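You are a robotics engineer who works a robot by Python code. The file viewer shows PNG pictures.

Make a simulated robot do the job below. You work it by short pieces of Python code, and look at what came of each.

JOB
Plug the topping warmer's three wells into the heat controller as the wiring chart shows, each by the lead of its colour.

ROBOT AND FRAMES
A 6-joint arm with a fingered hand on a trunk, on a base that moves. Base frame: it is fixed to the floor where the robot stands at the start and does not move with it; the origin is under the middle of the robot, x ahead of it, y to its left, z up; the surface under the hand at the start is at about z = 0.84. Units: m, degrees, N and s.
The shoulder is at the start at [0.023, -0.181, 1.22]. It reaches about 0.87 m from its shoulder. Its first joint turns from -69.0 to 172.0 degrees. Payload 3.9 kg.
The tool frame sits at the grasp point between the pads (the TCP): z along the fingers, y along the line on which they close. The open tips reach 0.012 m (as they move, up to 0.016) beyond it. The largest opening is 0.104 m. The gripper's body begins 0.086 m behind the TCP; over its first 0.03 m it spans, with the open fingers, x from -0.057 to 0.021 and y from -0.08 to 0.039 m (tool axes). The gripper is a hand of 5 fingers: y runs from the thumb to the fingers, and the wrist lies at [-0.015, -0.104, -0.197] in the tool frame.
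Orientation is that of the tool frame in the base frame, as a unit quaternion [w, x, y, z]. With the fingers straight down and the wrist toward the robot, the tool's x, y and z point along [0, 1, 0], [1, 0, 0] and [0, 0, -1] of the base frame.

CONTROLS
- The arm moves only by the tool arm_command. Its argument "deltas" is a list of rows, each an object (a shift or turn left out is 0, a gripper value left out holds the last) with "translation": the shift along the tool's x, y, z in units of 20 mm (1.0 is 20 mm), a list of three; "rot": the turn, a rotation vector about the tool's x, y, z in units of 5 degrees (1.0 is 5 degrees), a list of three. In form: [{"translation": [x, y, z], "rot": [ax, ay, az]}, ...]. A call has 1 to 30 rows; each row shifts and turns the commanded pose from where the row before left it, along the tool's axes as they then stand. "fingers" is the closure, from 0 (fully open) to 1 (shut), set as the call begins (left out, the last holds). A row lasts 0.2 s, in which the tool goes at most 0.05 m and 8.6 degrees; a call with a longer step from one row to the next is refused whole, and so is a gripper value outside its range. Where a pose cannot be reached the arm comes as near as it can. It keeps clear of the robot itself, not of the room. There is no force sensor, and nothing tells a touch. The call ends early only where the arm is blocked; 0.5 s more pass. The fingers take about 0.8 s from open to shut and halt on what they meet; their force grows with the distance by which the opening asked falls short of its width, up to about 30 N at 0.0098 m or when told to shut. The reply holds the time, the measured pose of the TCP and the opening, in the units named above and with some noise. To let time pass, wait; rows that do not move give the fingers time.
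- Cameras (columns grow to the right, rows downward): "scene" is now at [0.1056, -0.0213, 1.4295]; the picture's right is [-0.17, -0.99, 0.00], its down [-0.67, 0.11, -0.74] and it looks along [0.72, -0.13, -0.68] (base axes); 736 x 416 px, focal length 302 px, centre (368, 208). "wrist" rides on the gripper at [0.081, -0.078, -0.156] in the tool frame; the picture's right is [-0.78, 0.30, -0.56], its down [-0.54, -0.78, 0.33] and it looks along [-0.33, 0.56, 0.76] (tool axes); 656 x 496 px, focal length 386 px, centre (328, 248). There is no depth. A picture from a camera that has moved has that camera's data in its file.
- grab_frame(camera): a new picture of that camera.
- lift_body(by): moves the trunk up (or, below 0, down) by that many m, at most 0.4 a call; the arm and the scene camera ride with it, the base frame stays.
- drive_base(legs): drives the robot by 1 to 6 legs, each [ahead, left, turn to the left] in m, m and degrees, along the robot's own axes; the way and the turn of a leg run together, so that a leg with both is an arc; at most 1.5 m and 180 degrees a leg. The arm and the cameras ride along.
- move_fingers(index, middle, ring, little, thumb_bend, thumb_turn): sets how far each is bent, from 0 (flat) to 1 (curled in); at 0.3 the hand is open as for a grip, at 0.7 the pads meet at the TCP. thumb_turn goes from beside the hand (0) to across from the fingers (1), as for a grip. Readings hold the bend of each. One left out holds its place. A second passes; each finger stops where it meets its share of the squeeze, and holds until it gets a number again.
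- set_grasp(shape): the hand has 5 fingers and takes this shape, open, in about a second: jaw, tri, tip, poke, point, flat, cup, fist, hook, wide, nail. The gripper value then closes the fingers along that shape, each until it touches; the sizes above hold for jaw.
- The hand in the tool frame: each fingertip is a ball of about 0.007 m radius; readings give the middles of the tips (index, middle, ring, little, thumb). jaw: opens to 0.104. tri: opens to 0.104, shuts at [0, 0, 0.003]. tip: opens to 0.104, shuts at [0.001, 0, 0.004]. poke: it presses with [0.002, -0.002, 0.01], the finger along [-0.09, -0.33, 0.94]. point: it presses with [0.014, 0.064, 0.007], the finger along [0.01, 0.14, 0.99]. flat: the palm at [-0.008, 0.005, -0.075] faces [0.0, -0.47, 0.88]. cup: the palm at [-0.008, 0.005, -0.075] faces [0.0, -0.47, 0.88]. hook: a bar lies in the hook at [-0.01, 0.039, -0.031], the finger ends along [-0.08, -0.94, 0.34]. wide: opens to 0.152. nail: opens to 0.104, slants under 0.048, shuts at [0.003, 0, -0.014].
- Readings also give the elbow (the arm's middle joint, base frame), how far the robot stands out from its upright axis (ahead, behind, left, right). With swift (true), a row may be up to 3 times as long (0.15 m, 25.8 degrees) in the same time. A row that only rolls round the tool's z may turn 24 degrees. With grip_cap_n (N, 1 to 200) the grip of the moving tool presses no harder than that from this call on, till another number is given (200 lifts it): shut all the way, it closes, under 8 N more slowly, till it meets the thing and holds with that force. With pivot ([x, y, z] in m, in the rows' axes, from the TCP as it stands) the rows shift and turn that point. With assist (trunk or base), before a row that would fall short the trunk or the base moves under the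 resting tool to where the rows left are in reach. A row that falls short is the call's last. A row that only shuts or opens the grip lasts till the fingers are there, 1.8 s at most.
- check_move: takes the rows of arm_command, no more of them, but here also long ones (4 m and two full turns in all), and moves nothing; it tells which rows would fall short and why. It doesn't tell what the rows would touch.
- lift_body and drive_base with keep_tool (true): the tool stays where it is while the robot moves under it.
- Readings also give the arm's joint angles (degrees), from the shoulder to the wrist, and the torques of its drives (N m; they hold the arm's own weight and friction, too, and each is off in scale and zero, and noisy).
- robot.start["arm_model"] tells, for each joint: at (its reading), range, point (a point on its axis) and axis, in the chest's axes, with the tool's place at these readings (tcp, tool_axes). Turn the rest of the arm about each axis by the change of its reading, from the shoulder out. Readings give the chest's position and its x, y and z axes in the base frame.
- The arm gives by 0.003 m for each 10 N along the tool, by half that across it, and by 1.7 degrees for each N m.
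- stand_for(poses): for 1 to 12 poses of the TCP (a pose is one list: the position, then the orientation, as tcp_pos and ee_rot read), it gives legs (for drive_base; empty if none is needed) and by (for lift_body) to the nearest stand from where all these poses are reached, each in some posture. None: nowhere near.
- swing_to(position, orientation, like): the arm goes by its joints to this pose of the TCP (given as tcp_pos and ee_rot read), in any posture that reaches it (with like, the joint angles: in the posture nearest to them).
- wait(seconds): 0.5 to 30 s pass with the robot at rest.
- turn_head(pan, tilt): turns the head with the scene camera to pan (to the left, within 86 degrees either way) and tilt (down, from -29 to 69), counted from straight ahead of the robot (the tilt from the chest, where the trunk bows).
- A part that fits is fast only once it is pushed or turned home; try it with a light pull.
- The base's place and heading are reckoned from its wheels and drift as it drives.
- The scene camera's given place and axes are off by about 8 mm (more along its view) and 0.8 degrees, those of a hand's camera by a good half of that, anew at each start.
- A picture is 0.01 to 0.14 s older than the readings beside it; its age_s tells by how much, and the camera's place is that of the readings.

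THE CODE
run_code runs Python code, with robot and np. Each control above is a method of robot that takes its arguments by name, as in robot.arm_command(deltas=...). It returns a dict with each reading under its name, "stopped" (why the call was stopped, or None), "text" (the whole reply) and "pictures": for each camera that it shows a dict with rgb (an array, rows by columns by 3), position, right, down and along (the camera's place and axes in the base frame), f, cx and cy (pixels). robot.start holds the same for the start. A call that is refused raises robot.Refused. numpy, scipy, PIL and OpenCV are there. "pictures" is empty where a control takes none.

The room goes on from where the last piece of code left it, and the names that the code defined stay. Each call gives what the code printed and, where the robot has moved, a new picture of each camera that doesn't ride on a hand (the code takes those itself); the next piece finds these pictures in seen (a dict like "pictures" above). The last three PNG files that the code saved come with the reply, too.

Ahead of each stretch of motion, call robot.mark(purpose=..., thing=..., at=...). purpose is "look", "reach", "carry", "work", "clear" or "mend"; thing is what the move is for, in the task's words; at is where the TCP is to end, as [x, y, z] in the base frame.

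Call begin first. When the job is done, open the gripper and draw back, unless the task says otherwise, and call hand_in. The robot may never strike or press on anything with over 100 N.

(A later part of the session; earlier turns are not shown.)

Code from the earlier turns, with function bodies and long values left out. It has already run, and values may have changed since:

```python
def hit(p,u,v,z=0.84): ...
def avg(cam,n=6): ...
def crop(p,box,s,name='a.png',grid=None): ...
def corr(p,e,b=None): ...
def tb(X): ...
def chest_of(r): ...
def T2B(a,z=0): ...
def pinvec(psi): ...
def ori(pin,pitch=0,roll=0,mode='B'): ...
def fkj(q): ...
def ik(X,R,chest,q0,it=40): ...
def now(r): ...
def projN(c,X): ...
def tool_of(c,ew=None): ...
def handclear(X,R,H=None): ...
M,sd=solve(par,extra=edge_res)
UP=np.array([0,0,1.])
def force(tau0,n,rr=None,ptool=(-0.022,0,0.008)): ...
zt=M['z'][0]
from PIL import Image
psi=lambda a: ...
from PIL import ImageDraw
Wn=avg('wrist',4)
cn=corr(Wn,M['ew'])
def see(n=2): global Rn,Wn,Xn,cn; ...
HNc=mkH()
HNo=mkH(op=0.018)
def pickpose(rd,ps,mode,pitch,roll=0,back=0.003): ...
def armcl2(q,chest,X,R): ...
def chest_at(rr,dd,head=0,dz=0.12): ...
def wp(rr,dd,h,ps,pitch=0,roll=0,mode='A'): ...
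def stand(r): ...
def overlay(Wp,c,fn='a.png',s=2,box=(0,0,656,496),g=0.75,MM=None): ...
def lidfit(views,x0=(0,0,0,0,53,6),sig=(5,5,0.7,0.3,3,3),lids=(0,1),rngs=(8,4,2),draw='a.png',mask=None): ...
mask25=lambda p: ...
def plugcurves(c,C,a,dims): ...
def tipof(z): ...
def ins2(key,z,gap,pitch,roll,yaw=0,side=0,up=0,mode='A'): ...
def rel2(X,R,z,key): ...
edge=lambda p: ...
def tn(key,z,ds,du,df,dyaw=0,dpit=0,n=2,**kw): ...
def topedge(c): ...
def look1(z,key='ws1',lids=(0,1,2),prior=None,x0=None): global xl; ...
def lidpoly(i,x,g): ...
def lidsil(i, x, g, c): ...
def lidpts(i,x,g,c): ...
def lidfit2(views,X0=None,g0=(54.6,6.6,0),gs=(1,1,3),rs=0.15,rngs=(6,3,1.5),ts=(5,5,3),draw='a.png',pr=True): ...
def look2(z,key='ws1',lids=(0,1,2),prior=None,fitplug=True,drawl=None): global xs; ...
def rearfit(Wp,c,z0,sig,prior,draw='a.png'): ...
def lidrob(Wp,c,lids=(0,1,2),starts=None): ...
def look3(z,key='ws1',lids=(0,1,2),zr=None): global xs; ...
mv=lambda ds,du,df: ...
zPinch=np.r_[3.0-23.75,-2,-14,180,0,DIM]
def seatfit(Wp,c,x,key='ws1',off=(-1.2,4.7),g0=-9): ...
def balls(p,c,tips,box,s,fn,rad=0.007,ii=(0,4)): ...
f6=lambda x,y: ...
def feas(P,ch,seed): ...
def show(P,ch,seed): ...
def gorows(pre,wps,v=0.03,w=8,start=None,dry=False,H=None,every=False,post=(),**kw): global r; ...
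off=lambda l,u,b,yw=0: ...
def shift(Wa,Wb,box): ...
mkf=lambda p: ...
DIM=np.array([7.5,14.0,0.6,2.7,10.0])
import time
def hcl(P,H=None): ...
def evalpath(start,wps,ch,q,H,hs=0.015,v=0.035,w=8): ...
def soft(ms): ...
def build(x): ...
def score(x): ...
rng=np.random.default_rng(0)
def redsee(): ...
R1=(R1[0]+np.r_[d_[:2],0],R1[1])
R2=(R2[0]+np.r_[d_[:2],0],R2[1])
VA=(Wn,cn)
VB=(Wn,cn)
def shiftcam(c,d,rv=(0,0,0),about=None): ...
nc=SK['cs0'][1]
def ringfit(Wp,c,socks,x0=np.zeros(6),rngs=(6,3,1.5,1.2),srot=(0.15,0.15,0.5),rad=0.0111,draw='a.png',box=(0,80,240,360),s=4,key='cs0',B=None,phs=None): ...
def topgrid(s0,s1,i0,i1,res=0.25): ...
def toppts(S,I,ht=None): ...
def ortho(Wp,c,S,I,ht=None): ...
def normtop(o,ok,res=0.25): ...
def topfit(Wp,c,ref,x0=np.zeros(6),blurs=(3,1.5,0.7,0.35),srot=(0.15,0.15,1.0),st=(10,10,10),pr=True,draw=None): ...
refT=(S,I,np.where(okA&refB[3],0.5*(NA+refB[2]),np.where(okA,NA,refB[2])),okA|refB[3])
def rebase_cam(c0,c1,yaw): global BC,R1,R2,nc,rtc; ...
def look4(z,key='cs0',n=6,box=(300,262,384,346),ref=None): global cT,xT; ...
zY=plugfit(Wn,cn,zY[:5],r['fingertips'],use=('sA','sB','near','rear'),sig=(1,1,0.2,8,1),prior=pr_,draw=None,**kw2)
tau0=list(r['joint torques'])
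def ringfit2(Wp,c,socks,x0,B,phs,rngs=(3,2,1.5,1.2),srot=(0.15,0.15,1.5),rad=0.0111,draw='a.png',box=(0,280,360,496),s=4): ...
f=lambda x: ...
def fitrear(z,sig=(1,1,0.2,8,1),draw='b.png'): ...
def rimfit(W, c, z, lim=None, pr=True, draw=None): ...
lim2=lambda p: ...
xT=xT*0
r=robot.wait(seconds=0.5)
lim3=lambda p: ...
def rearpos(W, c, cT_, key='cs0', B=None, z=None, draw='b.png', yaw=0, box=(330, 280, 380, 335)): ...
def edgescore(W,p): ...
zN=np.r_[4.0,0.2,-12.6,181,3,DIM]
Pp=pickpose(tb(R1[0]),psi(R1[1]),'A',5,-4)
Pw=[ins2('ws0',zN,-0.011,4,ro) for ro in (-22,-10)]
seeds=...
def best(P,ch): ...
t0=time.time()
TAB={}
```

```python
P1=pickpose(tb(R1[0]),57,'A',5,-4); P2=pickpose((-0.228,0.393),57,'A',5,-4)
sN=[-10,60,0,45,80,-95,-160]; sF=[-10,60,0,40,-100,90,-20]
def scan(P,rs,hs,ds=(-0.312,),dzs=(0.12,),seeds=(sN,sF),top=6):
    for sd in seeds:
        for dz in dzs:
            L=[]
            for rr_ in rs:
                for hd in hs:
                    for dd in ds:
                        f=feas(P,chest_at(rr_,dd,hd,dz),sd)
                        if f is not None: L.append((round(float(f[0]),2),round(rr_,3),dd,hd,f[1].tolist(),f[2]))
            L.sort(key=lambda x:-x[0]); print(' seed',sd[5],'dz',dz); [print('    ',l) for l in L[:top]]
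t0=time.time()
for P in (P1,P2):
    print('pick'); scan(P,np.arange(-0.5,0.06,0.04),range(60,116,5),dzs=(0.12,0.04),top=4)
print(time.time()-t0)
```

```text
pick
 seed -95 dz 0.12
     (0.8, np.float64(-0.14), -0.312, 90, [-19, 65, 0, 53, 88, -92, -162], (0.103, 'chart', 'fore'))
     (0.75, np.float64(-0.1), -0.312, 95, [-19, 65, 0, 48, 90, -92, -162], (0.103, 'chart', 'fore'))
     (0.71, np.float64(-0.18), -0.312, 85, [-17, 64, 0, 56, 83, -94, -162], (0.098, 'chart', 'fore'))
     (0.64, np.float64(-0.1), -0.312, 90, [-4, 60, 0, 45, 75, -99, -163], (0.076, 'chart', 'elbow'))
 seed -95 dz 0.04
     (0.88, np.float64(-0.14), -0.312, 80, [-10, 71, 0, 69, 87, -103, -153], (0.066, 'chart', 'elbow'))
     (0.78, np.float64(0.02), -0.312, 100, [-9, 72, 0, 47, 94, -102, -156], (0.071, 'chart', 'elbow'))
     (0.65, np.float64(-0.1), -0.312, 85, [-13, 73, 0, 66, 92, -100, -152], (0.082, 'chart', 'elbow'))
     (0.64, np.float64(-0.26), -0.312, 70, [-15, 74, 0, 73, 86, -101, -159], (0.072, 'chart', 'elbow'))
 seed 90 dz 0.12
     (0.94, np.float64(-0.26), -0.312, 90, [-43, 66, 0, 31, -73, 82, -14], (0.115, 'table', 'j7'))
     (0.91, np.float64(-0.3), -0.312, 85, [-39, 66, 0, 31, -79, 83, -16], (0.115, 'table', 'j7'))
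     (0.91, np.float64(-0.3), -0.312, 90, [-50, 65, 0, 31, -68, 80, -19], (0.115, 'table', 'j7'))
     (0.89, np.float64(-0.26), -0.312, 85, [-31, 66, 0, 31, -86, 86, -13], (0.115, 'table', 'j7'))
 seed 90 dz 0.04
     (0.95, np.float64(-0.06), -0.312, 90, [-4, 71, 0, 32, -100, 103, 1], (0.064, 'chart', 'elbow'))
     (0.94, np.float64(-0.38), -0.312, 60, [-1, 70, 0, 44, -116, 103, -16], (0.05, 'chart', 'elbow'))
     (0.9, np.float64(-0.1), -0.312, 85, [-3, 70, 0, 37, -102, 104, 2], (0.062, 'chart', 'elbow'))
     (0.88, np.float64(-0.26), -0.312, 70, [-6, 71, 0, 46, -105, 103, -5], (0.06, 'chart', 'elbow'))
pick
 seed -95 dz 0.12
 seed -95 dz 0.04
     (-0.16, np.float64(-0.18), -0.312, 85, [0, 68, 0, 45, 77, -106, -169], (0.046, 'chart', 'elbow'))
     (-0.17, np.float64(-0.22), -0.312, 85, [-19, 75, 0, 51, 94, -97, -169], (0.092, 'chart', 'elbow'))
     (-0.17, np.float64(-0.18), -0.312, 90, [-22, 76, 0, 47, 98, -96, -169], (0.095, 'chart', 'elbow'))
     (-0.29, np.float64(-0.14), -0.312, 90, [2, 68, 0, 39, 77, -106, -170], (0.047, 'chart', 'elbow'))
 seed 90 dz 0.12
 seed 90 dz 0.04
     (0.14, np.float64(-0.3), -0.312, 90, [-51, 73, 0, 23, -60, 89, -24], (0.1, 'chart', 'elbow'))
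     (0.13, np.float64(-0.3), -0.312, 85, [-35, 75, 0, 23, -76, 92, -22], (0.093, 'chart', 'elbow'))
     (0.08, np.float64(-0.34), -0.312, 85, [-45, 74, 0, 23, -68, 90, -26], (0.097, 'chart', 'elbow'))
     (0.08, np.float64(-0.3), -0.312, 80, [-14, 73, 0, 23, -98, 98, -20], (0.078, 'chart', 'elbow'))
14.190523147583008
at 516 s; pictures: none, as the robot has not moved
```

```python
P1=pickpose((-0.183,0.324),57,'A',5,-4); P2=pickpose((-0.2165,0.3757),57,'A',5,-4)
t0=time.time()
for nm,P in (('r1',P1),('r2',P2)):
    print(nm); scan(P,np.arange(-0.42,0.1,0.04),range(55,106,5),dzs=(0.12,0.06),top=4)
print('cs2'); scan(ins2('cs2',zN,-0.011,4,-20),np.arange(-0.2,0.8,0.05),range(10,126,10),ds=(-0.32,-0.42,-0.52),dzs=(0.12,),top=10,seeds=([-20,55,0,115,55,-95,-140],[0,55,0,90,-135,92,-20]))
print(time.time()-t0)
```

```text
r1
 seed -95 dz 0.12
     (1.51, np.float64(-0.14), -0.312, 85, [-18, 64, 0, 62, 84, -94, -156], (0.094, 'chart', 'fore'))
     (1.51, np.float64(-0.1), -0.312, 90, [-20, 65, 0, 59, 88, -92, -155], (0.1, 'chart', 'fore'))
     (1.47, np.float64(-0.06), -0.312, 95, [-20, 65, 0, 55, 91, -92, -156], (0.101, 'chart', 'fore'))
     (1.43, np.float64(-0.06), -0.312, 90, [-5, 59, 0, 52, 76, -100, -156], (0.073, 'chart', 'elbow'))
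 seed -95 dz 0.06
     (0.98, np.float64(0.02), -0.312, 95, [-4, 67, 0, 55, 87, -103, -150], (0.063, 'chart', 'elbow'))
     (0.96, np.float64(-0.02), -0.312, 90, [-5, 67, 0, 62, 86, -103, -149], (0.064, 'chart', 'elbow'))
     (0.91, np.float64(-0.3), -0.312, 65, [-16, 71, 0, 77, 82, -100, -160], (0.07, 'chart', 'fore'))
     (0.91, np.float64(-0.18), -0.312, 75, [-15, 71, 0, 76, 87, -100, -152], (0.079, 'chart', 'elbow'))
 seed 90 dz 0.12
     (1.64, np.float64(-0.3), -0.312, 70, [-10, 63, 0, 38, -111, 94, -10], (0.093, 'chart', 'fore'))
     (1.57, np.float64(-0.26), -0.312, 70, [-1, 60, 0, 38, -118, 98, -8], (0.08, 'chart', 'elbow'))
     (1.56, np.float64(-0.26), -0.312, 75, [-15, 64, 0, 39, -104, 93, -7], (0.104, 'chart', 'fore'))
     (1.55, np.float64(-0.22), -0.312, 75, [-5, 62, 0, 37, -112, 97, -5], (0.087, 'chart', 'elbow'))
 seed 90 dz 0.06
     (1.21, np.float64(-0.42), -0.312, 55, [0, 68, 0, 45, -120, 102, -19], (0.055, 'chart', 'fore'))
     (1.12, np.float64(-0.18), -0.312, 75, [-8, 69, 0, 49, -103, 101, 3], (0.068, 'chart', 'elbow'))
     (1.02, np.float64(-0.3), -0.312, 65, [-9, 70, 0, 50, -107, 100, -5], (0.069, 'chart', 'elbow'))
     (0.98, np.float64(-0.14), -0.312, 80, [-11, 70, 0, 47, -97, 100, 5], (0.08, 'chart', 'elbow'))
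r2
 seed -95 dz 0.12
 seed -95 dz 0.06
     (0.42, np.float64(-0.18), -0.312, 85, [-13, 71, 0, 53, 88, -99, -165], (0.083, 'chart', 'elbow'))
     (0.42, np.float64(-0.14), -0.312, 90, [-14, 71, 0, 49, 91, -98, -165], (0.088, 'chart', 'elbow'))
     (0.26, np.float64(-0.22), -0.312, 80, [-9, 69, 0, 56, 82, -102, -166], (0.069, 'chart', 'elbow'))
     (0.25, np.float64(-0.14), -0.312, 85, [5, 64, 0, 46, 71, -107, -166], (0.04, 'chart', 'elbow'))
 seed 90 dz 0.12
 seed 90 dz 0.06
     (0.69, np.float64(-0.3), -0.312, 80, [-25, 73, 0, 29, -87, 93, -17], (0.101, 'chart', 'elbow'))
     (0.68, np.float64(-0.3), -0.312, 75, [-6, 70, 0, 29, -107, 98, -17], (0.075, 'chart', 'elbow'))
     (0.65, np.float64(-0.34), -0.312, 85, [-53, 73, 0, 30, -61, 84, -24], (0.115, 'table', 'j7'))
     (0.65, np.float64(-0.26), -0.312, 85, [-32, 74, 0, 29, -79, 91, -15], (0.107, 'chart', 'elbow'))
cs2
 seed -95 dz 0.12
     (1.86, np.float64(0.65), -0.32, 110, [-28, 61, 0, 115, 62, -91, -139], (0.074, 'ctrl', 'j7'))
     (1.6, np.float64(0.5), -0.42, 90, [-32, 62, 0, 118, 55, -91, -155], (0.074, 'ctrl', 'j7'))
     (1.56, np.float64(0.6), -0.42, 100, [-27, 64, 0, 108, 62, -89, -154], (0.074, 'ctrl', 'j7'))
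     (1.36, np.float64(0.7), -0.42, 110, [-22, 66, 0, 94, 68, -87, -157], (0.074, 'ctrl', 'j7'))
     (1.08, np.float64(0.4), -0.42, 80, [-39, 62, 0, 125, 49, -90, -159], (0.074, 'ctrl', 'j7'))
     (1.07, np.float64(0.55), -0.32, 100, [-29, 49, 0, 125, 48, -102, -144], (0.074, 'ctrl', 'j7'))
     (1.05, np.float64(0.75), -0.32, 120, [-27, 70, 0, 100, 73, -82, -142], (0.074, 'ctrl', 'j7'))
     (0.86, np.float64(0.7), -0.32, 110, [-12, 50, 0, 104, 54, -104, -149], (0.074, 'ctrl', 'j7'))
     (0.45, np.float64(0.65), -0.42, 100, [-9, 50, 0, 98, 50, -103, -164], (0.074, 'ctrl', 'j7'))
     (0.36, np.float64(0.5), -0.32, 100, [-47, 64, 0, 132, 51, -85, -133], (0.074, 'ctrl', 'j7'))
 seed 92 dz 0.12
     (2.17, np.float64(0.7), -0.52, 100, [15, 56, 0, 46, -136, 93, -25], (0.074, 'ctrl', 'j7'))
     (2.14, np.float64(0.4), -0.52, 70, [-7, 57, 0, 86, -133, 95, -24], (0.074, 'ctrl', 'j7'))
     (2.13, np.float64(0.7), -0.32, 110, [-9, 59, 0, 83, -120, 95, 14], (0.074, 'ctrl', 'j7'))
     (2.12, np.float64(0.55), -0.42, 90, [-12, 59, 0, 91, -125, 95, 0], (0.074, 'ctrl', 'j7'))
     (2.09, np.float64(0.3), -0.52, 60, [-10, 59, 0, 90, -133, 92, -30], (0.074, 'ctrl', 'j7'))
     (2.08, np.float64(0.65), -0.42, 100, [-6, 59, 0, 77, -123, 94, -1], (0.074, 'ctrl', 'j7'))
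     (2.06, np.float64(0.6), -0.52, 90, [5, 56, 0, 65, -133, 96, -21], (0.074, 'ctrl', 'j7'))
     (2.03, np.float64(0.75), -0.42, 110, [2, 60, 0, 59, -123, 93, -7], (0.074, 'ctrl', 'j7'))
     (2.02, np.float64(-0.0), -0.52, 30, [-3, 58, 0, 78, -138, 83, -68], (0.074, 'ctrl', 'j7'))
     (2.01, np.float64(-0.2), -0.42, 10, [2, 58, 0, 69, -138, 75, -95], (0.074, 'ctrl', 'j7'))
28.995173692703247
at 516 s; pictures: none, as the robot has not moved
```

```python
sP=[-20,60,0,45,70,-75,140]
t0=time.time()
for nm,P in (('r1',P1),('r2',P2)):
    print(nm); scan(P,np.arange(-0.9,-0.3,0.04),range(10,86,5),dzs=(0.12,0.06),top=5,seeds=(sP,))
print('ws0'); scan(ins2('ws0',zN,-0.011,4,-15),np.arange(-0.7,0.2,0.04),range(0,71,5),dzs=(0.12,0.06),top=8,seeds=([0,50,0,70,40,-70,110],))
print('cs2'); scan(ins2('cs2',zN,-0.011,4,-15),np.arange(-0.4,0.4,0.05),range(-10,71,10),ds=(-0.32,-0.42,-0.52),dzs=(0.12,),top=8,seeds=([0,50,0,70,40,-70,110],))
print(time.time()-t0)
```

```text
r1
 seed -75 dz 0.12
     (1.2, np.float64(-0.54), -0.312, 75, [-42, 63, 0, 35, 96, -76, 158], (0.101, 'chart', 'fore'))
     (0.97, np.float64(-0.54), -0.312, 60, [-9, 60, 0, 36, 61, -89, 160], (0.058, 'chart', 'fore'))
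     (0.94, np.float64(-0.5), -0.312, 50, [19, 49, 0, 31, 32, -97, 158], (0.03, 'chart', 'fore'))
     (0.81, np.float64(-0.54), -0.312, 70, [-35, 64, 0, 39, 88, -79, 162], (0.091, 'chart', 'fore'))
     (0.7, np.float64(-0.54), -0.312, 65, [-24, 63, 0, 39, 77, -84, 162], (0.075, 'chart', 'fore'))
 seed -75 dz 0.06
     (1.25, np.float64(-0.58), -0.312, 50, [2, 63, 0, 44, 53, -99, 158], (0.025, 'chart', 'fore'))
     (1.17, np.float64(-0.58), -0.312, 45, [22, 55, 0, 35, 33, -101, 150], (0.024, 'chart', 'fore'))
     (0.75, np.float64(-0.62), -0.312, 60, [-18, 68, 0, 30, 75, -86, 149], (0.075, 'chart', 'fore'))
     (0.69, np.float64(-0.58), -0.312, 55, [-19, 71, 0, 49, 75, -91, 162], (0.053, 'chart', 'fore'))
     (0.37, np.float64(-0.58), -0.312, 60, [-39, 76, 0, 49, 95, -80, 163], (0.086, 'chart', 'fore'))
r2
 seed -75 dz 0.12
     (0.06, np.float64(-0.42), -0.312, 80, [-13, 61, 0, 23, 75, -88, 163], (0.098, 'chart', 'fore'))
     (-0.38, np.float64(-0.38), -0.312, 75, [-4, 60, 0, 32, 65, -94, 171], (0.076, 'chart', 'fore'))
     (-0.43, np.float64(-0.38), -0.312, 85, [-31, 64, 0, 35, 92, -85, 171], (0.112, 'chart', 'fore'))
 seed -75 dz 0.06
     (1.07, np.float64(-0.5), -0.312, 60, [12, 61, 0, 33, 48, -101, 159], (0.037, 'chart', 'elbow'))
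     (0.67, np.float64(-0.5), -0.312, 75, [-41, 73, 0, 39, 103, -82, 163], (0.115, 'table', 'j7'))
     (0.58, np.float64(-0.46), -0.312, 55, [29, 52, 0, 31, 30, -105, 159], (0.017, 'chart', 'elbow'))
     (0.38, np.float64(-0.5), -0.312, 65, [-9, 68, 0, 40, 71, -96, 165], (0.063, 'chart', 'elbow'))
     (0.34, np.float64(-0.46), -0.312, 80, [-57, 77, 0, 44, 119, -76, 165], (0.115, 'table', 'j7'))
ws0
 seed -70 dz 0.12
     (1.3, np.float64(-0.54), -0.312, 40, [-20, 67, 0, 38, 67, -54, 93], (0.036, 'chart', 'bracket'))
     (1.3, np.float64(-0.5), -0.312, 35, [-19, 67, 0, 54, 58, -61, 106], (0.026, 'chart', 'bracket'))
     (1.1, np.float64(-0.54), -0.312, 50, [-47, 69, 0, 37, 95, -43, 92], (0.047, 'chart', 'bracket'))
     (1.08, np.float64(-0.5), -0.312, 30, [0, 59, 0, 49, 42, -68, 98], (0.023, 'chart', 'bracket'))
     (1.05, np.float64(-0.54), -0.312, 45, [-37, 70, 0, 39, 83, -48, 95], (0.041, 'chart', 'bracket'))
     (1.0, np.float64(-0.46), -0.312, 35, [-27, 70, 0, 66, 58, -61, 117], (0.025, 'chart', 'bracket'))
     (0.95, np.float64(-0.54), -0.312, 35, [1, 62, 0, 32, 50, -60, 87], (0.035, 'chart', 'fore'))
     (0.92, np.float64(-0.5), -0.312, 25, [17, 52, 0, 41, 28, -70, 91], (0.021, 'chart', 'fore'))
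 seed -70 dz 0.06
     (0.91, np.float64(-0.54), -0.312, 30, [-8, 71, 0, 52, 58, -67, 97], (0.025, 'chart', 'bracket'))
     (0.47, np.float64(-0.58), -0.312, 40, [-15, 73, 0, 27, 76, -57, 79], (0.042, 'chart', 'fore'))
     (0.42, np.float64(-0.54), -0.312, 25, [16, 61, 0, 45, 37, -74, 87], (0.015, 'chart', 'fore'))
     (0.41, np.float64(-0.18), -0.312, 40, [-25, 76, 0, 108, 55, -87, 158], (0.017, 'chart', 'bracket'))
     (0.33, np.float64(-0.34), -0.312, 30, [-19, 73, 0, 93, 52, -81, 134], (0.014, 'chart', 'bracket'))
     (0.25, np.float64(-0.5), -0.312, 25, [5, 63, 0, 60, 43, -77, 99], (0.013, 'chart', 'fore'))
     (0.17, np.float64(-0.54), -0.312, 20, [33, 52, 0, 36, 22, -74, 80], (0.012, 'chart', 'fore'))
     (0.15, np.float64(-0.5), -0.312, 5, [56, 30, 0, 23, -3, -72, 78], (0.016, 'chart', 'fore'))
cs2
 seed -70 dz 0.12
     (4.17, np.float64(-0.3), -0.32, -10, [17, 31, 0, 72, 10, -81, 72], (0.072, 'ctrl', 'j7'))
     (4.08, np.float64(-0.25), -0.42, 0, [21, 31, 0, 66, 8, -81, 79], (0.072, 'ctrl', 'j7'))
     (3.76, np.float64(-0.35), -0.32, -10, [24, 34, 0, 60, 12, -75, 66], (0.072, 'ctrl', 'j7'))
     (3.73, np.float64(-0.15), -0.52, 10, [27, 27, 0, 60, 3, -84, 87], (0.072, 'ctrl', 'j7'))
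     (3.57, np.float64(-0.25), -0.32, 0, [-5, 44, 0, 92, 22, -82, 93], (0.072, 'ctrl', 'j7'))
     (3.57, np.float64(-0.15), -0.52, 20, [9, 42, 0, 72, 19, -85, 99], (0.072, 'ctrl', 'j7'))
     (3.54, np.float64(-0.2), -0.42, 10, [1, 43, 0, 85, 21, -85, 97], (0.072, 'ctrl', 'j7'))
     (3.44, np.float64(-0.25), -0.32, -10, [13, 27, 0, 82, 6, -86, 76], (0.072, 'ctrl', 'j7'))
16.99786639213562
at 516 s; pictures: none, as the robot has not moved
```

```python
t0=time.time(); L=[]
PW=ins2('ws0',zN,-0.011,4,-15); PW2=ins2('ws0',zN,0.02,4,-15)
g=lambda f:-2 if f is None else round(float(f[0]),2)
for rr_ in np.arange(-0.58,-0.44,0.015):
    for hd in range(44,72,3):
        o=[]
        for P,sd in ((P1,sP),(PW,[-20,65,0,40,65,-55,95]),(P2,sP)):
            c_=[(g(f),dz,None if f is None else f[1].tolist(),None if f is None else f[2]) for dz in (0.12,0.09,0.06) for f in [feas(P,chest_at(rr_,-0.312,hd,dz),sd)]]
            o.append(max(c_,key=lambda k:k[0]))
        L.append((min(o[0][0],o[1][0]),min(k[0] for k in o),round(rr_,3),hd,o))
L.sort(key=lambda k:-k[1])
for l in L[:6]: print(l[:4]); [print('     ',k) for k in l[4]]
L.sort(key=lambda k:-k[0]); print()
for l in L[:4]: print(l[:4]); [print('     ',k) for k in l[4]]
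print(time.time()-t0)
```

```text
(-0.9, -0.9, np.float64(-0.535), 68)
      (0.55, 0.12, [-33, 65, 0, 41, 85, -81, 164], (0.086, 'chart', 'fore'))
      (-0.9, 0.06, [-59, 59, 0, 13, 133, -49, 63], (0.057, 'chart', 'j7'))
      (0.11, 0.06, [-5, 66, 0, 23, 67, -92, 153], (0.086, 'chart', 'elbow'))
(-1.33, -1.33, np.float64(-0.52), 68)
      (0.09, 0.12, [-35, 66, 0, 46, 87, -80, 167], (0.089, 'chart', 'fore'))
      (-1.33, 0.09, [-49, 58, 0, 9, 124, -49, 64], (0.057, 'chart', 'j7'))
      (0.94, 0.06, [-16, 69, 0, 34, 78, -91, 161], (0.082, 'chart', 'elbow'))
(-1.35, -1.35, np.float64(-0.52), 65)
      (0.06, 0.12, [-28, 65, 0, 46, 79, -84, 168], (0.077, 'chart', 'fore'))
      (-1.35, 0.12, [-42, 58, 0, 9, 112, -47, 68], (0.057, 'chart', 'j7'))
      (1.05, 0.06, [-4, 66, 0, 32, 66, -95, 159], (0.065, 'chart', 'elbow'))
(-1.51, -1.51, np.float64(-0.505), 71)
      (0.02, 0.09, [-60, 78, 0, 55, 114, -68, 168], (0.115, 'table', 'j7'))
      (-1.51, 0.12, [-48, 54, 0, 7, 121, -47, 66], (0.057, 'chart', 'j7'))
      (0.5, 0.06, [-30, 72, 0, 40, 92, -87, 164], (0.102, 'chart', 'fore'))
(-1.88, -1.88, np.float64(-0.52), 62)
      (0.17, 0.12, [-19, 63, 0, 44, 70, -88, 167], (0.063, 'chart', 'fore'))
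      (-1.88, 0.12, [-32, 60, 0, 3, 104, -48, 66], (0.057, 'chart', 'j7'))
      (0.42, 0.06, [11, 62, 0, 26, 50, -97, 155], (0.058, 'chart', 'elbow'))
(-1.94, -1.94, np.float64(-0.52), 71)
      (0.26, 0.09, [-57, 75, 0, 53, 112, -70, 166], (0.115, 'table', 'j7'))
      (-1.94, 0.06, [-52, 57, 0, 3, 131, -53, 59], (0.057, 'chart', 'j7'))
      (0.96, 0.06, [-25, 70, 0, 34, 87, -88, 160], (0.098, 'chart', 'elbow'))

(0.95, -2, np.float64(-0.535), 44)
      (1.0, 0.09, [28, 48, 0, 32, 25, -100, 153], (0.024, 'chart', 'fore'))
      (0.95, 0.12, [-38, 70, 0, 43, 82, -48, 98], (0.04, 'chart', 'bracket'))
      (-2, 0.12, None, None)
(0.75, -2, np.float64(-0.535), 50)
      (0.75, 0.09, [9, 57, 0, 43, 45, -100, 160], (0.019, 'chart', 'fore'))
      (0.87, 0.12, [-51, 70, 0, 41, 97, -41, 95], (0.046, 'chart', 'bracket'))
      (-2, 0.12, None, None)
(0.58, -2, np.float64(-0.535), 47)
      (0.58, 0.09, [19, 52, 0, 38, 35, -101, 156], (0.017, 'chart', 'fore'))
      (0.9, 0.12, [-46, 71, 0, 42, 90, -44, 97], (0.043, 'chart', 'bracket'))
      (-2, 0.12, None, None)
(0.53, -2, np.float64(-0.55), 50)
      (1.33, 0.09, [10, 57, 0, 39, 44, -99, 157], (0.026, 'chart', 'fore'))
      (0.53, 0.09, [-55, 74, 0, 37, 110, -42, 86], (0.052, 'chart', 'bracket'))
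      (-2, 0.12, None, None)
7.732430934906006
at 516 s; pictures: none, as the robot has not moved
```

```python
for (u,v) in ((968,152),(1255,490),(1130,0),(838,95)): print('VA',tb(hit(VA[1],u/2,v/2,0.0)).round(2))
for (u,v) in ((1132,300),(1180,470),(1025,205),(1290,200)): print('VB',tb(hit(VB[1],u/2,v/2,0.0)).round(2))
Sc=avg('scene',3); cS=corr(Sc,M['es'])
I_=Image.fromarray(Sc['rgb']).resize((1472,832),Image.LANCZOS); d=ImageDraw.Draw(I_)
for c0 in ((-0.54,-0.312),(0,-0.35)):
    P=np.array([T2B((c0[0]+0.33*np.cos(a),c0[1]+0.33*np.sin(a)),0.0) for a in np.linspace(0,2*np.pi,40)]); d.line([tuple(x) for x in projN(cS,P)*2],fill='red',width=2)
I_.save('s.png')
for (u,v) in ((345,131),(310,113),(190,88),(388,128)): print('scene',tb(hit(cS,u,v,0.0)).round(2))
```

```text
VA [-0.21 -1.2 ]
VA [-1.22 -1.19]
VA [-0.31 -1.83]
VA [ 0.05 -1.05]
VB [-0.21 -1.18]
VB [-0.54 -1.13]
VB [ 0.04 -1.05]
VB [-0.23 -1.62]
scene [-1.18  1.64]
scene [-1.7   1.72]
scene [-3.33  1.39]
scene [-0.87  1.91]
at 516 s; pictures: s.png
```

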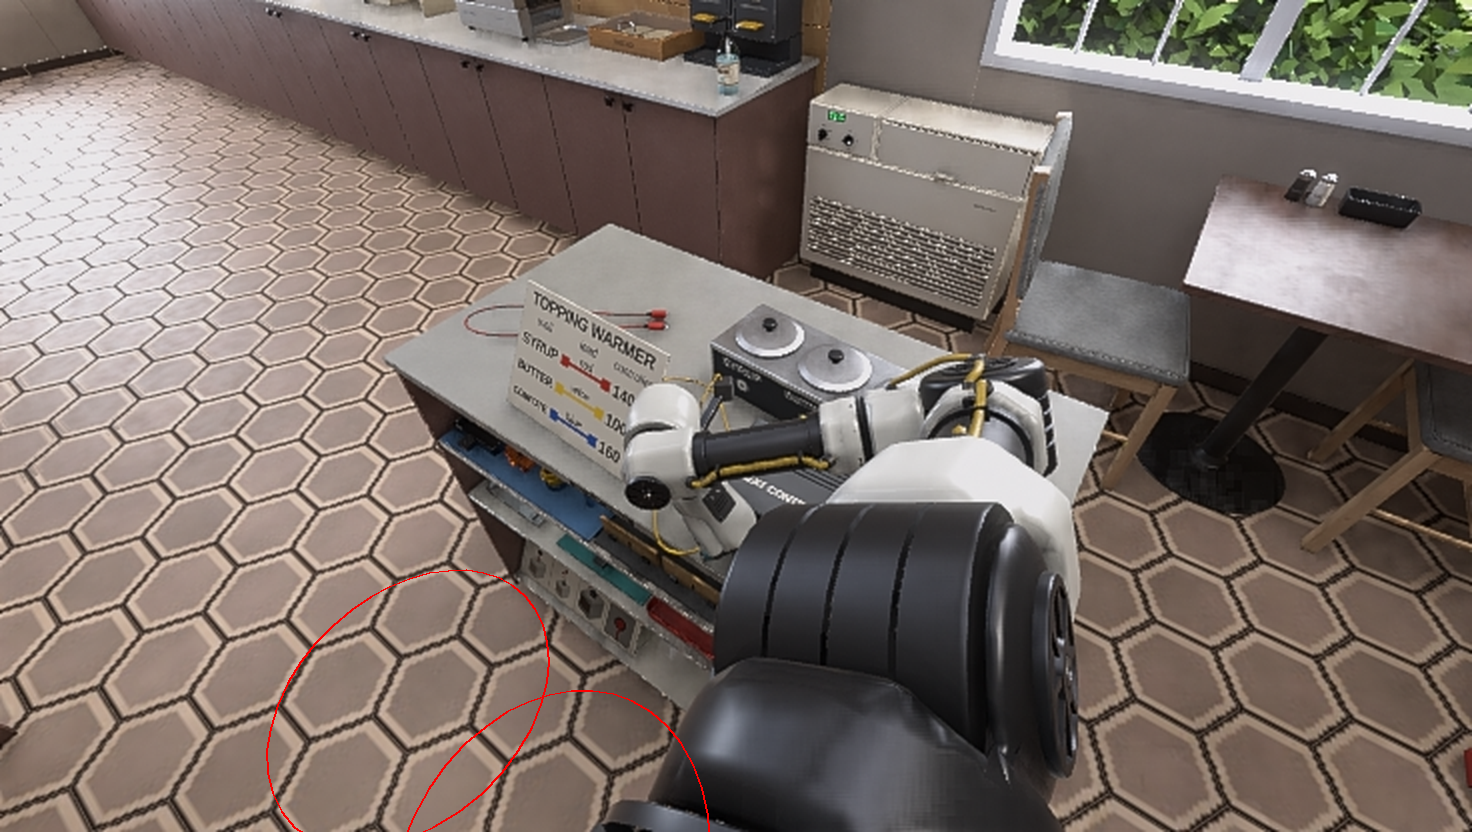

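```python
np.set_printoptions(linewidth=160,suppress=True)
for nm,H in (('HNo',HNo),('HNc',HNc)):
    print(nm)
    for s_,n_ in zip(H[0],H[1]):
        if n_ in ('thumb','index'): print('  ',n_,(s_*1000).round(1))
```

```text
HNo
   index [  6.  22. -84.  11.]
   index [  5.7  29.2 -71.   10.5]
   index [  5.3  36.4 -58.   10. ]
   index [  5.   43.6 -45.    9.5]
   index [  5.   43.6 -45.    9.5]
   index [  4.7  42.4 -37.7   9.3]
   index [  4.3  41.2 -30.3   9.2]
   index [  4.  40. -23.   9.]
   index [  4.  40. -23.   9.]
   index [  3.8  33.7 -19.7   8.3]
   index [  3.7  27.3 -16.3   7.7]
   index [  3.5  21.  -13.    7. ]
   thumb [  3. -35. -95.  18.]
   thumb [  3.  -38.5 -84.   17.7]
   thumb [  3.  -42.1 -73.   17.3]
   thumb [  3.  -45.6 -62.   17. ]
   thumb [  3.  -45.6 -62.   17. ]
   thumb [  3.  -46.5 -54.   15.3]
   thumb [  3.  -47.4 -46.   13.7]
   thumb [  3.  -48.3 -38.   12. ]
   thumb [  3.  -48.3 -38.   12. ]
   thumb [  3.  -45.5 -30.   11.3]
   thumb [  3.  -42.8 -22.   10.7]
   thumb [  3. -40. -14.  10.]
   thumb [  3. -40. -14.  10.]
   thumb [  3.  -33.3 -14.2   9.2]
   thumb [  3.  -26.7 -14.3   8.3]
   thumb [  3.  -20.  -14.5   7.5]
HNc
   index [  6.  22. -84.  11.]
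   index [  5.7  28.  -71.   10.5]
   index [  5.3  34.  -58.   10. ]
   index [  5.   40.  -45.    9.5]
   index [  5.   40.  -45.    9.5]
   index [  4.7  37.  -37.7   9.3]
   index [  4.3  34.  -30.3   9.2]
   index [  4.  31. -23.   9.]
   index [  4.  31. -23.   9.]
   index [  3.8  24.7 -19.7   8.3]
   index [  3.7  18.3 -16.3   7.7]
   index [  3.5  12.  -13.    7. ]
   thumb [  3. -35. -95.  18.]
   thumb [  3.  -37.3 -84.   17.7]
   thumb [  3.  -39.7 -73.   17.3]
   thumb [  3. -42. -62.  17.]
   thumb [  3. -42. -62.  17.]
   thumb [  3.  -42.  -54.   15.3]
   thumb [  3.  -42.  -46.   13.7]
   thumb [  3. -42. -38.  12.]
   thumb [  3. -42. -38.  12.]
   thumb [  3.  -38.3 -30.   11.3]
   thumb [  3.  -34.7 -22.   10.7]
   thumb [  3. -31. -14.  10.]
   thumb [  3. -31. -14.  10.]
   thumb [  3.  -24.3 -14.2   9.2]
   thumb [  3.  -17.7 -14.3   8.3]
   thumb [  3.  -11.  -14.5   7.5]
at 516 s; pictures: none, as the robot has not moved
```

```python
def pushposes(C,ps,pitch=5,roll=-4,off=-0.003,gap=0.019,push=0.0305,h=0.0105):
    R=ori(pinvec(ps),pitch,roll,'A'); a=pinvec(ps); y=pinvec(ps+90); T=np.array([0,-0.043,0.004])
    p=np.r_[C[:2],zt+h]+a*off-y*gap
    return (p-R@T,R),(p+y*push-R@T,R)
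Pa,Pb=pushposes(R1[0],50)
r1n=tb(R1[0]+pinvec(147)*0.026); print(r1n)
poses=[(Pa[0]+UP*0.05,Pa[1]),Pa,Pb,pickpose(r1n,57,'A',5,-4),pickpose(r1n,47,'A',5,-4)]
L=[]
for rr_ in np.arange(-0.6,-0.42,0.01):
    for hd in range(44,84,2):
        ch_=chest_at(rr_,-0.312,hd); fs=[feas(P,ch_,sP) for P in poses]; L.append((min(g(f) for f in fs),round(rr_,3),hd,[None if f is None else (g(f),f[1].tolist(),f[2][0]) for f in fs]))
L.sort(key=lambda k:-k[0])
for l in L[:5]: print(l[:3]); [print('    ',k) for k in l[3]]
```

```text
[-0.1817  0.3223]
(0.25, np.float64(-0.52), 50)
     (0.25, [-7, 64, 0, 62, 57, -103, 166], 0.079)
     (1.37, [6, 54, 0, 46, 40, -99, 157], 0.031)
     (0.47, [-9, 60, 0, 58, 54, -97, 164], 0.041)
     (0.31, [22, 49, 0, 25, 30, -94, 154], 0.042)
     (0.58, [7, 52, 0, 44, 37, -96, 155], 0.017)
(0.12, np.float64(-0.51), 50)
     (0.12, [-6, 63, 0, 63, 56, -104, 167], 0.076)
     (1.21, [6, 53, 0, 47, 40, -100, 158], 0.029)
     (0.32, [-9, 59, 0, 59, 53, -98, 165], 0.04)
     (0.83, [19, 49, 0, 30, 32, -96, 157], 0.033)
     (0.33, [7, 51, 0, 46, 37, -97, 156], 0.014)
(0.03, np.float64(-0.51), 48)
     (0.42, [2, 59, 0, 60, 48, -107, 164], 0.062)
     (1.25, [13, 51, 0, 44, 34, -101, 156], 0.025)
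     (0.67, [-2, 56, 0, 57, 46, -100, 163], 0.029)
     (0.03, [28, 47, 0, 22, 24, -94, 154], 0.043)
     (0.25, [12, 49, 0, 43, 31, -98, 153], 0.013)
(0.01, np.float64(-0.53), 52)
     (0.01, [-17, 69, 0, 63, 67, -97, 168], 0.099)
     (1.22, [0, 57, 0, 47, 47, -97, 158], 0.039)
     (0.33, [-16, 63, 0, 58, 61, -92, 165], 0.055)
     (0.43, [17, 52, 0, 26, 36, -93, 154], 0.045)
     (1.25, [1, 55, 0, 46, 44, -94, 156], 0.025)
(0.01, np.float64(-0.5), 50)
     (0.01, [-5, 63, 0, 64, 55, -105, 168], 0.074)
     (1.07, [7, 53, 0, 49, 40, -101, 159], 0.027)
     (0.18, [-8, 59, 0, 60, 53, -99, 167], 0.038)
     (1.15, [18, 49, 0, 33, 33, -98, 159], 0.027)
     (0.17, [7, 51, 0, 47, 37, -98, 157], 0.012)
at 516 s; pictures: none, as the robot has not moved
```

```python
def pushposes(C,ps,hps,pitch=3,roll=-8,off=-0.004,gap=0.019,push=0.0305,h=0.0105):
    R=ori(pinvec(hps),pitch,roll,'A'); a=pinvec(ps); y=pinvec(ps+90); T=np.array([0,-0.043,0.004])
    p=np.r_[C[:2],zt+h]+a*off-y*gap
    return (p-R@T,R),(p+y*push-R@T,R)
Pa,Pb=pushposes(R1[0],57,40)
poses=[(Pa[0]+UP*0.04,Pa[1]),Pa,Pb,pickpose(r1n,57,'A',5,-4),pickpose(r1n,42,'A',5,-4)]
L=[]
for dz in (0.12,0.09):
  for rr_ in np.arange(-0.6,-0.46,0.01):
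    for hd in range(50,84,3):
        ch_=chest_at(rr_,-0.312,hd,dz); fs=[feas(P,ch_,sP) for P in poses]; L.append((min(g(f) for f in fs),round(rr_,3),hd,dz,[None if f is None else (g(f),f[1].tolist(),f[2][0]) for f in fs]))
L.sort(key=lambda k:-k[0])
for l in L[:4]: print(l[:4]); [print('    ',k) for k in l[4]]
Pc2=ins2('cs2',zN,-0.011,4,12); print(handclear(*Pc2,HNc))
print('cs2 roll +12'); scan(Pc2,np.arange(-0.4,0.8,0.1),range(-10,126,15),ds=(-0.32,-0.42,-0.52),top=4,seeds=([0,50,0,70,40,-70,110],[-20,55,0,115,55,-95,-140],[0,55,0,90,-135,92,-20]))
```

```text
(0.52, np.float64(-0.51), 53, 0.12)
     (0.52, [-29, 75, 0, 68, 75, -84, 164], 0.112)
     (1.41, [-13, 62, 0, 58, 57, -89, 157], 0.053)
     (0.52, [-30, 69, 0, 68, 71, -81, 164], 0.07)
     (0.9, [9, 53, 0, 37, 42, -97, 161], 0.031)
     (1.08, [-7, 56, 0, 55, 47, -94, 159], 0.023)
(0.47, np.float64(-0.52), 53, 0.12)
     (0.47, [-30, 75, 0, 67, 76, -83, 163], 0.113)
     (1.57, [-14, 62, 0, 57, 58, -88, 155], 0.054)
     (0.69, [-31, 70, 0, 67, 71, -80, 163], 0.071)
     (1.17, [10, 53, 0, 34, 42, -95, 159], 0.036)
     (1.25, [-7, 57, 0, 54, 48, -93, 158], 0.025)
(0.44, np.float64(-0.53), 53, 0.12)
     (0.44, [-31, 76, 0, 66, 77, -82, 161], 0.114)
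     (1.74, [-14, 63, 0, 55, 58, -87, 154], 0.055)
     (0.87, [-32, 70, 0, 65, 72, -79, 161], 0.071)
     (0.77, [12, 53, 0, 30, 40, -94, 156], 0.042)
     (1.42, [-8, 57, 0, 52, 48, -92, 156], 0.027)
(0.37, np.float64(-0.5), 53, 0.12)
     (0.38, [-28, 74, 0, 70, 74, -86, 165], 0.11)
     (1.26, [-13, 62, 0, 59, 57, -90, 158], 0.052)
     (0.37, [-30, 69, 0, 69, 70, -82, 165], 0.069)
     (0.68, [8, 53, 0, 40, 43, -98, 163], 0.028)
     (1.0, [-6, 56, 0, 56, 47, -95, 160], 0.022)
{'camera': ('ctrl', 53), 'flange': ('ctrl', 35), 'index': ('ctrl', 5), 'little': ('ctrl', 49), 'middle': ('ctrl', 20), 'palm': ('ctrl', 11), 'ring': ('ctrl', 37), 'thumb': ('ctrl', 0)}
cs2 roll +12
 seed -70 dz 0.12
     (2.75, np.float64(-0.4), -0.32, -10, [20, 29, 0, 53, -21, -57, 82], (0.043, 'ctrl', 'bracket'))
     (2.75, np.float64(-0.4), -0.32, 5, [-9, 49, 0, 68, -1, -62, 101], (0.043, 'ctrl', 'j7'))
     (2.75, np.float64(-0.3), -0.32, -10, [10, 22, 0, 74, -27, -70, 84], (0.043, 'ctrl', 'j7'))
     (2.75, np.float64(-0.3), -0.32, 5, [-13, 42, 0, 86, -8, -77, 105], (0.043, 'ctrl', 'j7'))
 seed -95 dz 0.12
     (0.06, np.float64(0.5), -0.42, 110, [-50, 79, 0, 105, 89, -88, -151], (0.043, 'ctrl', 'j7'))
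     (-0.05, np.float64(0.4), -0.32, 110, [-61, 73, 0, 129, 77, -85, -130], (0.043, 'ctrl', 'j7'))
     (-0.1, np.float64(0.4), -0.52, 95, [-39, 69, 0, 98, 69, -103, -169], (0.043, 'ctrl', 'j7'))
     (-0.14, np.float64(0.6), -0.32, 125, [-50, 81, 0, 104, 101, -83, -143], (0.043, 'ctrl', 'j7'))
 seed 92 dz 0.12
     (1.0, np.float64(0.3), -0.32, 95, [-48, 59, 0, 112, -119, 103, 24], (0.043, 'ctrl', 'j7'))
     (0.98, np.float64(-0.3), -0.52, 35, [-21, 70, 0, 47, -146, 59, -72], (0.043, 'ctrl', 'j7'))
     (0.94, np.float64(-0.0), -0.52, 50, [-30, 71, 0, 85, -143, 94, -37], (0.043, 'ctrl', 'j7'))
     (0.93, np.float64(0.6), -0.52, 125, [-45, 71, 0, 42, -89, 92, -23], (0.043, 'ctrl', 'j7'))
at 516 s; pictures: none, as the robot has not moved
```

```python
Pa,Pb=pushposes(R1[0],57,38,roll=-4)
poses=[Pa,Pb,pickpose(r1n,57,'A',5,-4),pickpose(r1n,42,'A',5,-4)]
L=[]
for dd in (-0.312,):
  for rr_ in np.arange(-0.56,-0.48,0.0075):
    for hd in range(44,62,2):
        ch_=chest_at(rr_,dd,hd); fs=[feas(P,ch_,sP) for P in poses]
        ws=[]
        for ro in (-25,-18,-10,-2):
            f2=[feas(ins2('ws0',zN,gp,4,ro),ch_,[-30,68,0,45,75,-50,98]) for gp in (-0.018,0.03)]; ws.append((min(g(f) for f in f2),ro,[None if f is None else (f[1].tolist(),f[2][0]) for f in f2]))
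        w_=max(ws,key=lambda k:k[0])
        L.append((min([g(f) for f in fs]+[w_[0]]),round(rr_,3),hd,[None if f is None else (g(f),f[1].tolist(),f[2][0]) for f in fs]+[w_]))
L.sort(key=lambda k:-k[0])
for l in L[:5]: print(l[:3]); [print('    ',k) for k in l[3]]
```

```text
(-2, np.float64(-0.56), 44)
     (0.31, [26, 48, 0, 25, 18, -88, 133], 0.048)
     (0.92, [6, 53, 0, 47, 34, -94, 141], 0.021)
     None
     (0.92, [21, 47, 0, 31, 21, -90, 141], 0.033)
     (-2, -25, [None, ([-31, 68, 0, 25, 101, -52, 70], 0.016)])
(-2, np.float64(-0.56), 46)
     (0.94, [19, 51, 0, 31, 25, -90, 135], 0.04)
     (1.5, [-1, 56, 0, 50, 40, -93, 144], 0.028)
     None
     (1.37, [15, 49, 0, 36, 27, -91, 143], 0.028)
     (-2, -25, [None, None])
(-2, np.float64(-0.56), 48)
     (1.39, [12, 53, 0, 36, 32, -91, 138], 0.038)
     (2.1, [-7, 59, 0, 53, 47, -91, 147], 0.037)
     None
     (1.25, [9, 52, 0, 39, 33, -91, 146], 0.025)
     (-2, -25, [None, None])
(-2, np.float64(-0.56), 50)
     (1.77, [5, 56, 0, 40, 38, -91, 141], 0.039)
     (1.81, [-14, 62, 0, 55, 54, -89, 150], 0.048)
     None
     (1.33, [2, 54, 0, 43, 39, -91, 148], 0.026)
     (-2, -25, [None, None])
(-2, np.float64(-0.56), 52)
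     (2.08, [-2, 58, 0, 43, 45, -90, 143], 0.044)
     (1.51, [-22, 65, 0, 57, 61, -85, 152], 0.058)
     None
     (1.67, [-4, 57, 0, 46, 45, -90, 151], 0.03)
     (-2, -25, [None, None])
at 516 s; pictures: none, as the robot has not moved
```

```python
def scanP(PL,rs,hs,ds,sd,dz=0.12,top=5):
    L=[]
    for rr_ in rs:
        for hd in hs:
            for dd in ds:
                ch_=chest_at(rr_,dd,hd,dz)
                for nm,Ps in PL:
                    fs=[]
                    for P in Ps:
                        f=feas(P,ch_,sd); fs.append(f)
                        if f is None: break
                    if fs[-1] is not None: L.append((min(g(f) for f in fs),round(rr_,3),dd,hd,nm,[(f[1].tolist(),f[2][0]) for f in fs]))
    L.sort(key=lambda k:-k[0]); [print('  ',l) for l in L[:top]]; return L
PL=[(ro,[ins2('ws0',zN,gp,4,ro) for gp in (-0.02,0.03)]) for ro in (-28,-20,-12)]
t0=time.time()
print('P'); _=scanP(PL,np.arange(-0.52,-0.1,0.04),range(10,51,5),(-0.312,-0.36),[-10,60,0,60,50,-65,110],top=6)
print('N'); _=scanP(PL,np.arange(0.24,0.56,0.04),range(90,121,5),(-0.312,),[-10,60,0,70,70,-90,-160],top=4)
print(time.time()-t0)
```

```text
P
   (0.58, np.float64(-0.48), -0.312, 30, -28, [([12, 59, 0, 37, 52, -69, 84], 0.048), ([-30, 74, 0, 65, 78, -55, 104], 0.017)])
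   (0.58, np.float64(-0.44), -0.312, 20, -28, [([28, 45, 0, 40, 31, -76, 85], 0.035), ([4, 54, 0, 67, 45, -78, 100], 0.017)])
   (0.58, np.float64(-0.44), -0.312, 25, -28, [([14, 53, 0, 49, 43, -75, 91], 0.037), ([-13, 64, 0, 72, 59, -69, 108], 0.017)])
   (0.58, np.float64(-0.4), -0.312, 25, -28, [([9, 52, 0, 61, 43, -79, 100], 0.031), ([-15, 63, 0, 79, 56, -71, 115], 0.017)])
   (0.58, np.float64(-0.4), -0.36, 30, -28, [([22, 51, 0, 39, 39, -74, 91], 0.038), ([-8, 62, 0, 67, 57, -71, 109], 0.017)])
   (0.58, np.float64(-0.36), -0.36, 30, -28, [([15, 51, 0, 53, 40, -79, 100], 0.031), ([-9, 61, 0, 75, 54, -74, 116], 0.017)])
N
   (0.09, np.float64(0.32), -0.312, 95, -20, [([-29, 73, 0, 91, 72, -79, -167], 0.032), ([-30, 71, 0, 100, 69, -81, -159], 0.016)])
   (0.08, np.float64(0.36), -0.312, 100, -20, [([-31, 75, 0, 87, 77, -76, -167], 0.031), ([-33, 75, 0, 96, 75, -76, -158], 0.016)])
   (0.07, np.float64(0.28), -0.312, 95, -12, [([-33, 75, 0, 92, 75, -82, -167], 0.028), ([-35, 74, 0, 101, 74, -84, -158], 0.016)])
   (0.03, np.float64(0.32), -0.312, 100, -12, [([-35, 77, 0, 87, 80, -79, -168], 0.027), ([-38, 78, 0, 97, 80, -79, -158], 0.016)])
9.241132974624634
at 516 s; pictures: none, as the robot has not moved
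```

```python
def fkpose(q,ch):
    t,Q,_,_=fkj(np.array(q,float)); return ch[0]+ch[1]@t,ch[1]@Q
def clr(q,ch,H=HNc):
    X,R=fkpose(q,ch); h=handclear(X,R,H); k=min(h,key=lambda k:h[k][1]); a=armcl2(np.array(q,float),ch,X,R); return min((h[k][1]/1000,k,h[k][0]),(a[0],a[2],a[1]))
def jclr(q0,q1,ch,n=10,H=HNc): return min(clr(q0*(1-t)+q1*t,ch,H)+(round(t,2),) for t in np.linspace(0,1,n))
S1=(-0.525,-0.312,54); st0=stand(r); ch0=chest_of(r); ch1=chest_at(*S1)
Plook=wp(0.15,-0.03,.10,62,4,-29); ql,e,_=ik(*Plook,ch0,[-15,58,0,115,62,-92,-80],80); print(ql.round(),e)
Pa,Pb=pushposes(R1[0],57,40,roll=-6); qa,e,_=ik(Pa[0]+UP*0.045,Pa[1],ch1,sP,80); print(qa.round(),e)
def rideclr(q,sts,n=8):
    return min(clr(q,chest_at(*(np.array(a)*(1-t)+np.array(b)*t)))+(i,round(t,2)) for i,(a,b) in enumerate(zip(sts[:-1],sts[1:])) for t in np.linspace(0,1,n))
mid=(-0.15,-0.46,85)
def sc(q):
    c1=jclr(ql,q,ch0,6); c2=rideclr(q,[st0,mid,S1],7); c3=jclr(q,qa,ch1,8)
    w=np.array([1,1,0,1,.6,.6,.1]); trav=np.linalg.norm((q-ql)*w)+np.linalg.norm((q-qa)*w)
    return -trav/100-40*max(0,0.04-c1[0])-40*max(0,0.06-c2[0])-40*max(0,0.04-c3[0])-max(0,q[1]-74)/10,c1,c2,c3
q=np.array([-5,65,0,100,62,-60,40.]); s=sc(q); t0=time.time()
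while time.time()-t0<25:
    y=q+rng.normal(size=7)*np.array([5,4,0,6,8,8,0]); s2=sc(y)
    if s2[0]>s[0]: q,s=y,s2
print(q.round(),s); qt=q.round(); X,R=fkpose(qt,ch0); print(tb(X),X[2]-zt,R[:,2].round(2)); X,R=fkpose(qt,ch1); print(tb(X))
```

```text
[-17.  63.   0. 120.  67. -89. -77.] 0.03937609559343611
[-34.  78.   0.  67.  80. -82. 163.] 0.005454710571319335
[-15.  71.   0. 114.  73. -89.  40.] (np.float64(-0.6910473335041972), (0.045, 'thumb', 'ctrl', np.float64(0.2)), (0.072, 'little', 'ctrl', 0, np.float64(0.0)), (0.044, 'index', 'table', np.float64(0.71)))
[ 0.1594 -0.0343] 0.1234073503220825 [ 0.24  0.66 -0.71]
[-0.4938  0.1854]
at 516 s; pictures: none, as the robot has not moved
```

```python
print(rideclr(ql,[st0,(-0.15,-0.48,86),S1],12))
robot.mark(purpose='clear',thing='yellow plug in the 100 F socket',at=[float(v) for v in Plook[0]])
tn('cs0',zPinch,0,0,4.0,n=2); force(tau0,nc,ptool=(0.028,0,-0.013))
r=robot.arm_command(deltas=[{}]*3,fingers=0.74); print(r['opening'],r['fingertips'])
see(4); xT,cT=topfit(Wn,cn,refT,x0=xT,blurs=(2,1,0.5,0.35)); rearpos(Wn,cn,cT); crop(Wn,(260,220,420,400),6,'a.png')
```

```text
(0.049, 'thumb', 'ctrl', 0, np.float64(0.0))
516.4 None 0.009 [1.64, 11.1, 0.16, 2.2, 0.08, -0.49, 0.02] [0.003, 0.0091, -0.0137] [0.0049, -0.0135, -0.0153] []
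hand pushes: in -1.8 right 2.3 up -0.8 N sd [0.7 0.5 1.3]
0.0275 [[0.0021, 0.0206, -0.0132], [-0.0086, -0.0033, -0.0476], [-0.0246, -0.0067, -0.0563], [-0.0362, -0.0084, -0.0618], [0.0025, -0.0217, -0.0149]]
topfit [-0.61 -6.72 -0.83  0.01 -0.17  1.73] sd [0.19 0.22 0.12 0.11 0.1  0.04] gain 1.02 n 2720 rms 0.051
plug face stands off -0.13 mm, rear side 0.1 (n 15)
at 518 s; pictures: scene, b.png, a.png
```

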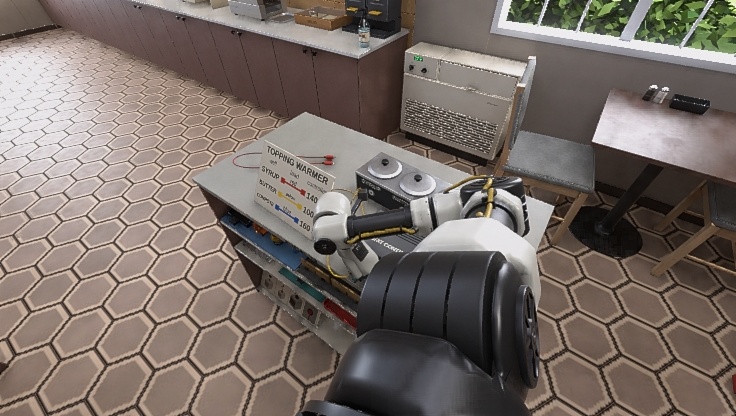

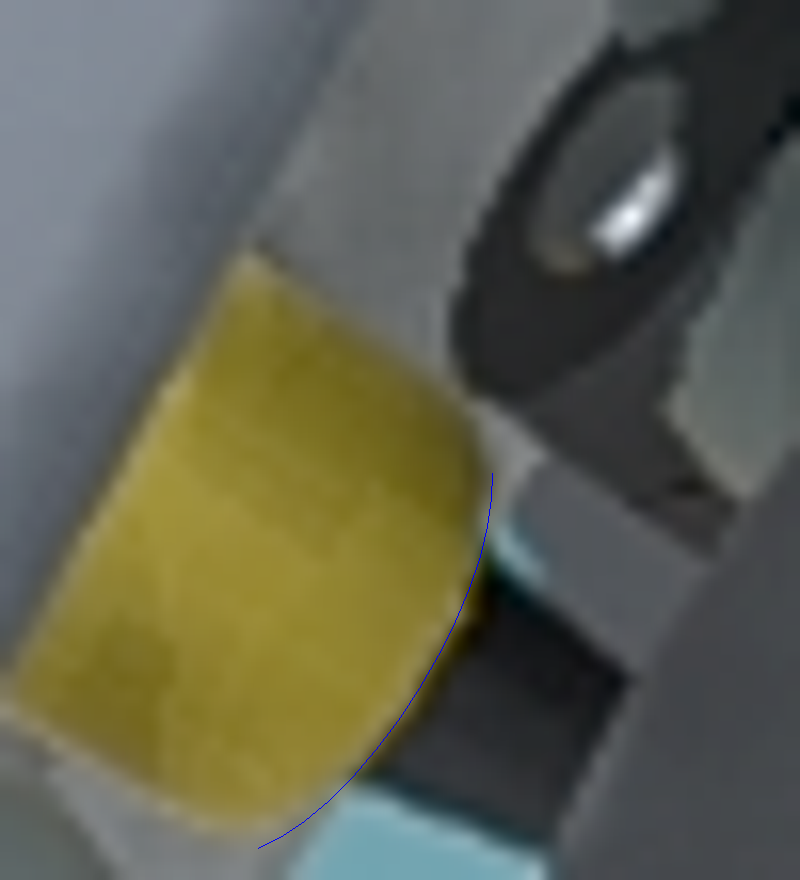

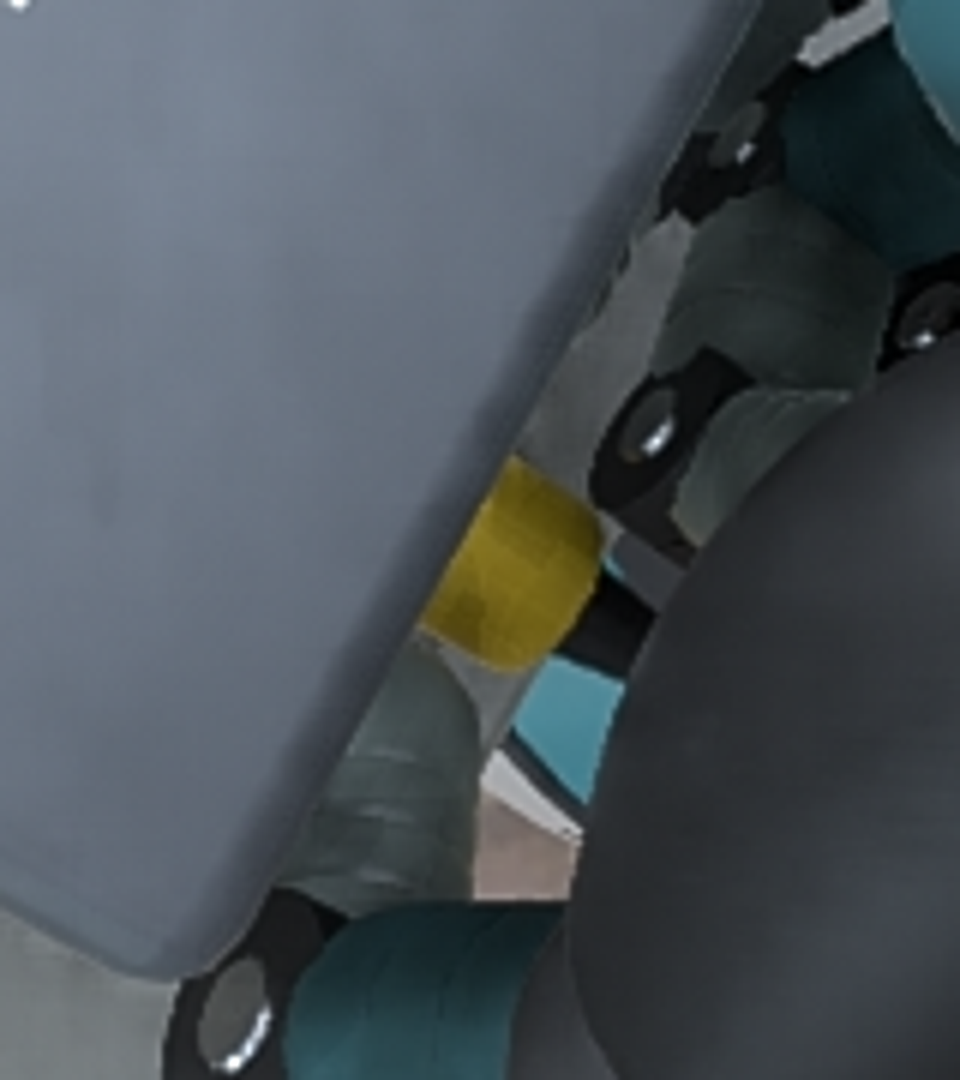

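```python
X,R=now(r)
Pl0=(X-R[:,2]*0.028+nc*0.007,R)
rl=[Pl0,wp(0.178,-0.008,.092,22,5,-24),Plook]
robot.mark(purpose='clear',thing='yellow plug in the 100 F socket',at=[float(v) for v in Plook[0]])
gorows([],rl,v=0.016,w=7,H=HNo)
see(8); VG=(Wn,cn); overlay(Wn,cn,'b.png',2); crop(Wn,(0,0,260,400),4,'a.png')
```

```text
n 14 err 6.3 arm (0.071, 'ctrl', 'j7', 0) hand (-2, 'thumb', 'ctrl', 0) 
 qmin [ -49.   60.    0.  111.   59.  -92. -151.] qmax [-26. 111.   0. 122.  88. -39. -67.] dq 13.0
would fall short: row 3, 4 (row 3: the arm can't take that pose from this posture; short by 0.006 m and 1.0 degrees; another posture of the arm reaches the last pose; with assist the robot looks for a place from which the rows are in reach)
Traceback (most recent call last):
  File "code412", line 5, in <module>
    gorows([],rl,v=0.016,w=7,H=HNo)
    ~~~~~~^^^^^^^^^^^^^^^^^^^^^^^^^
RuntimeError: not in reach, nothing moved
at 518 s; pictures: scene
```

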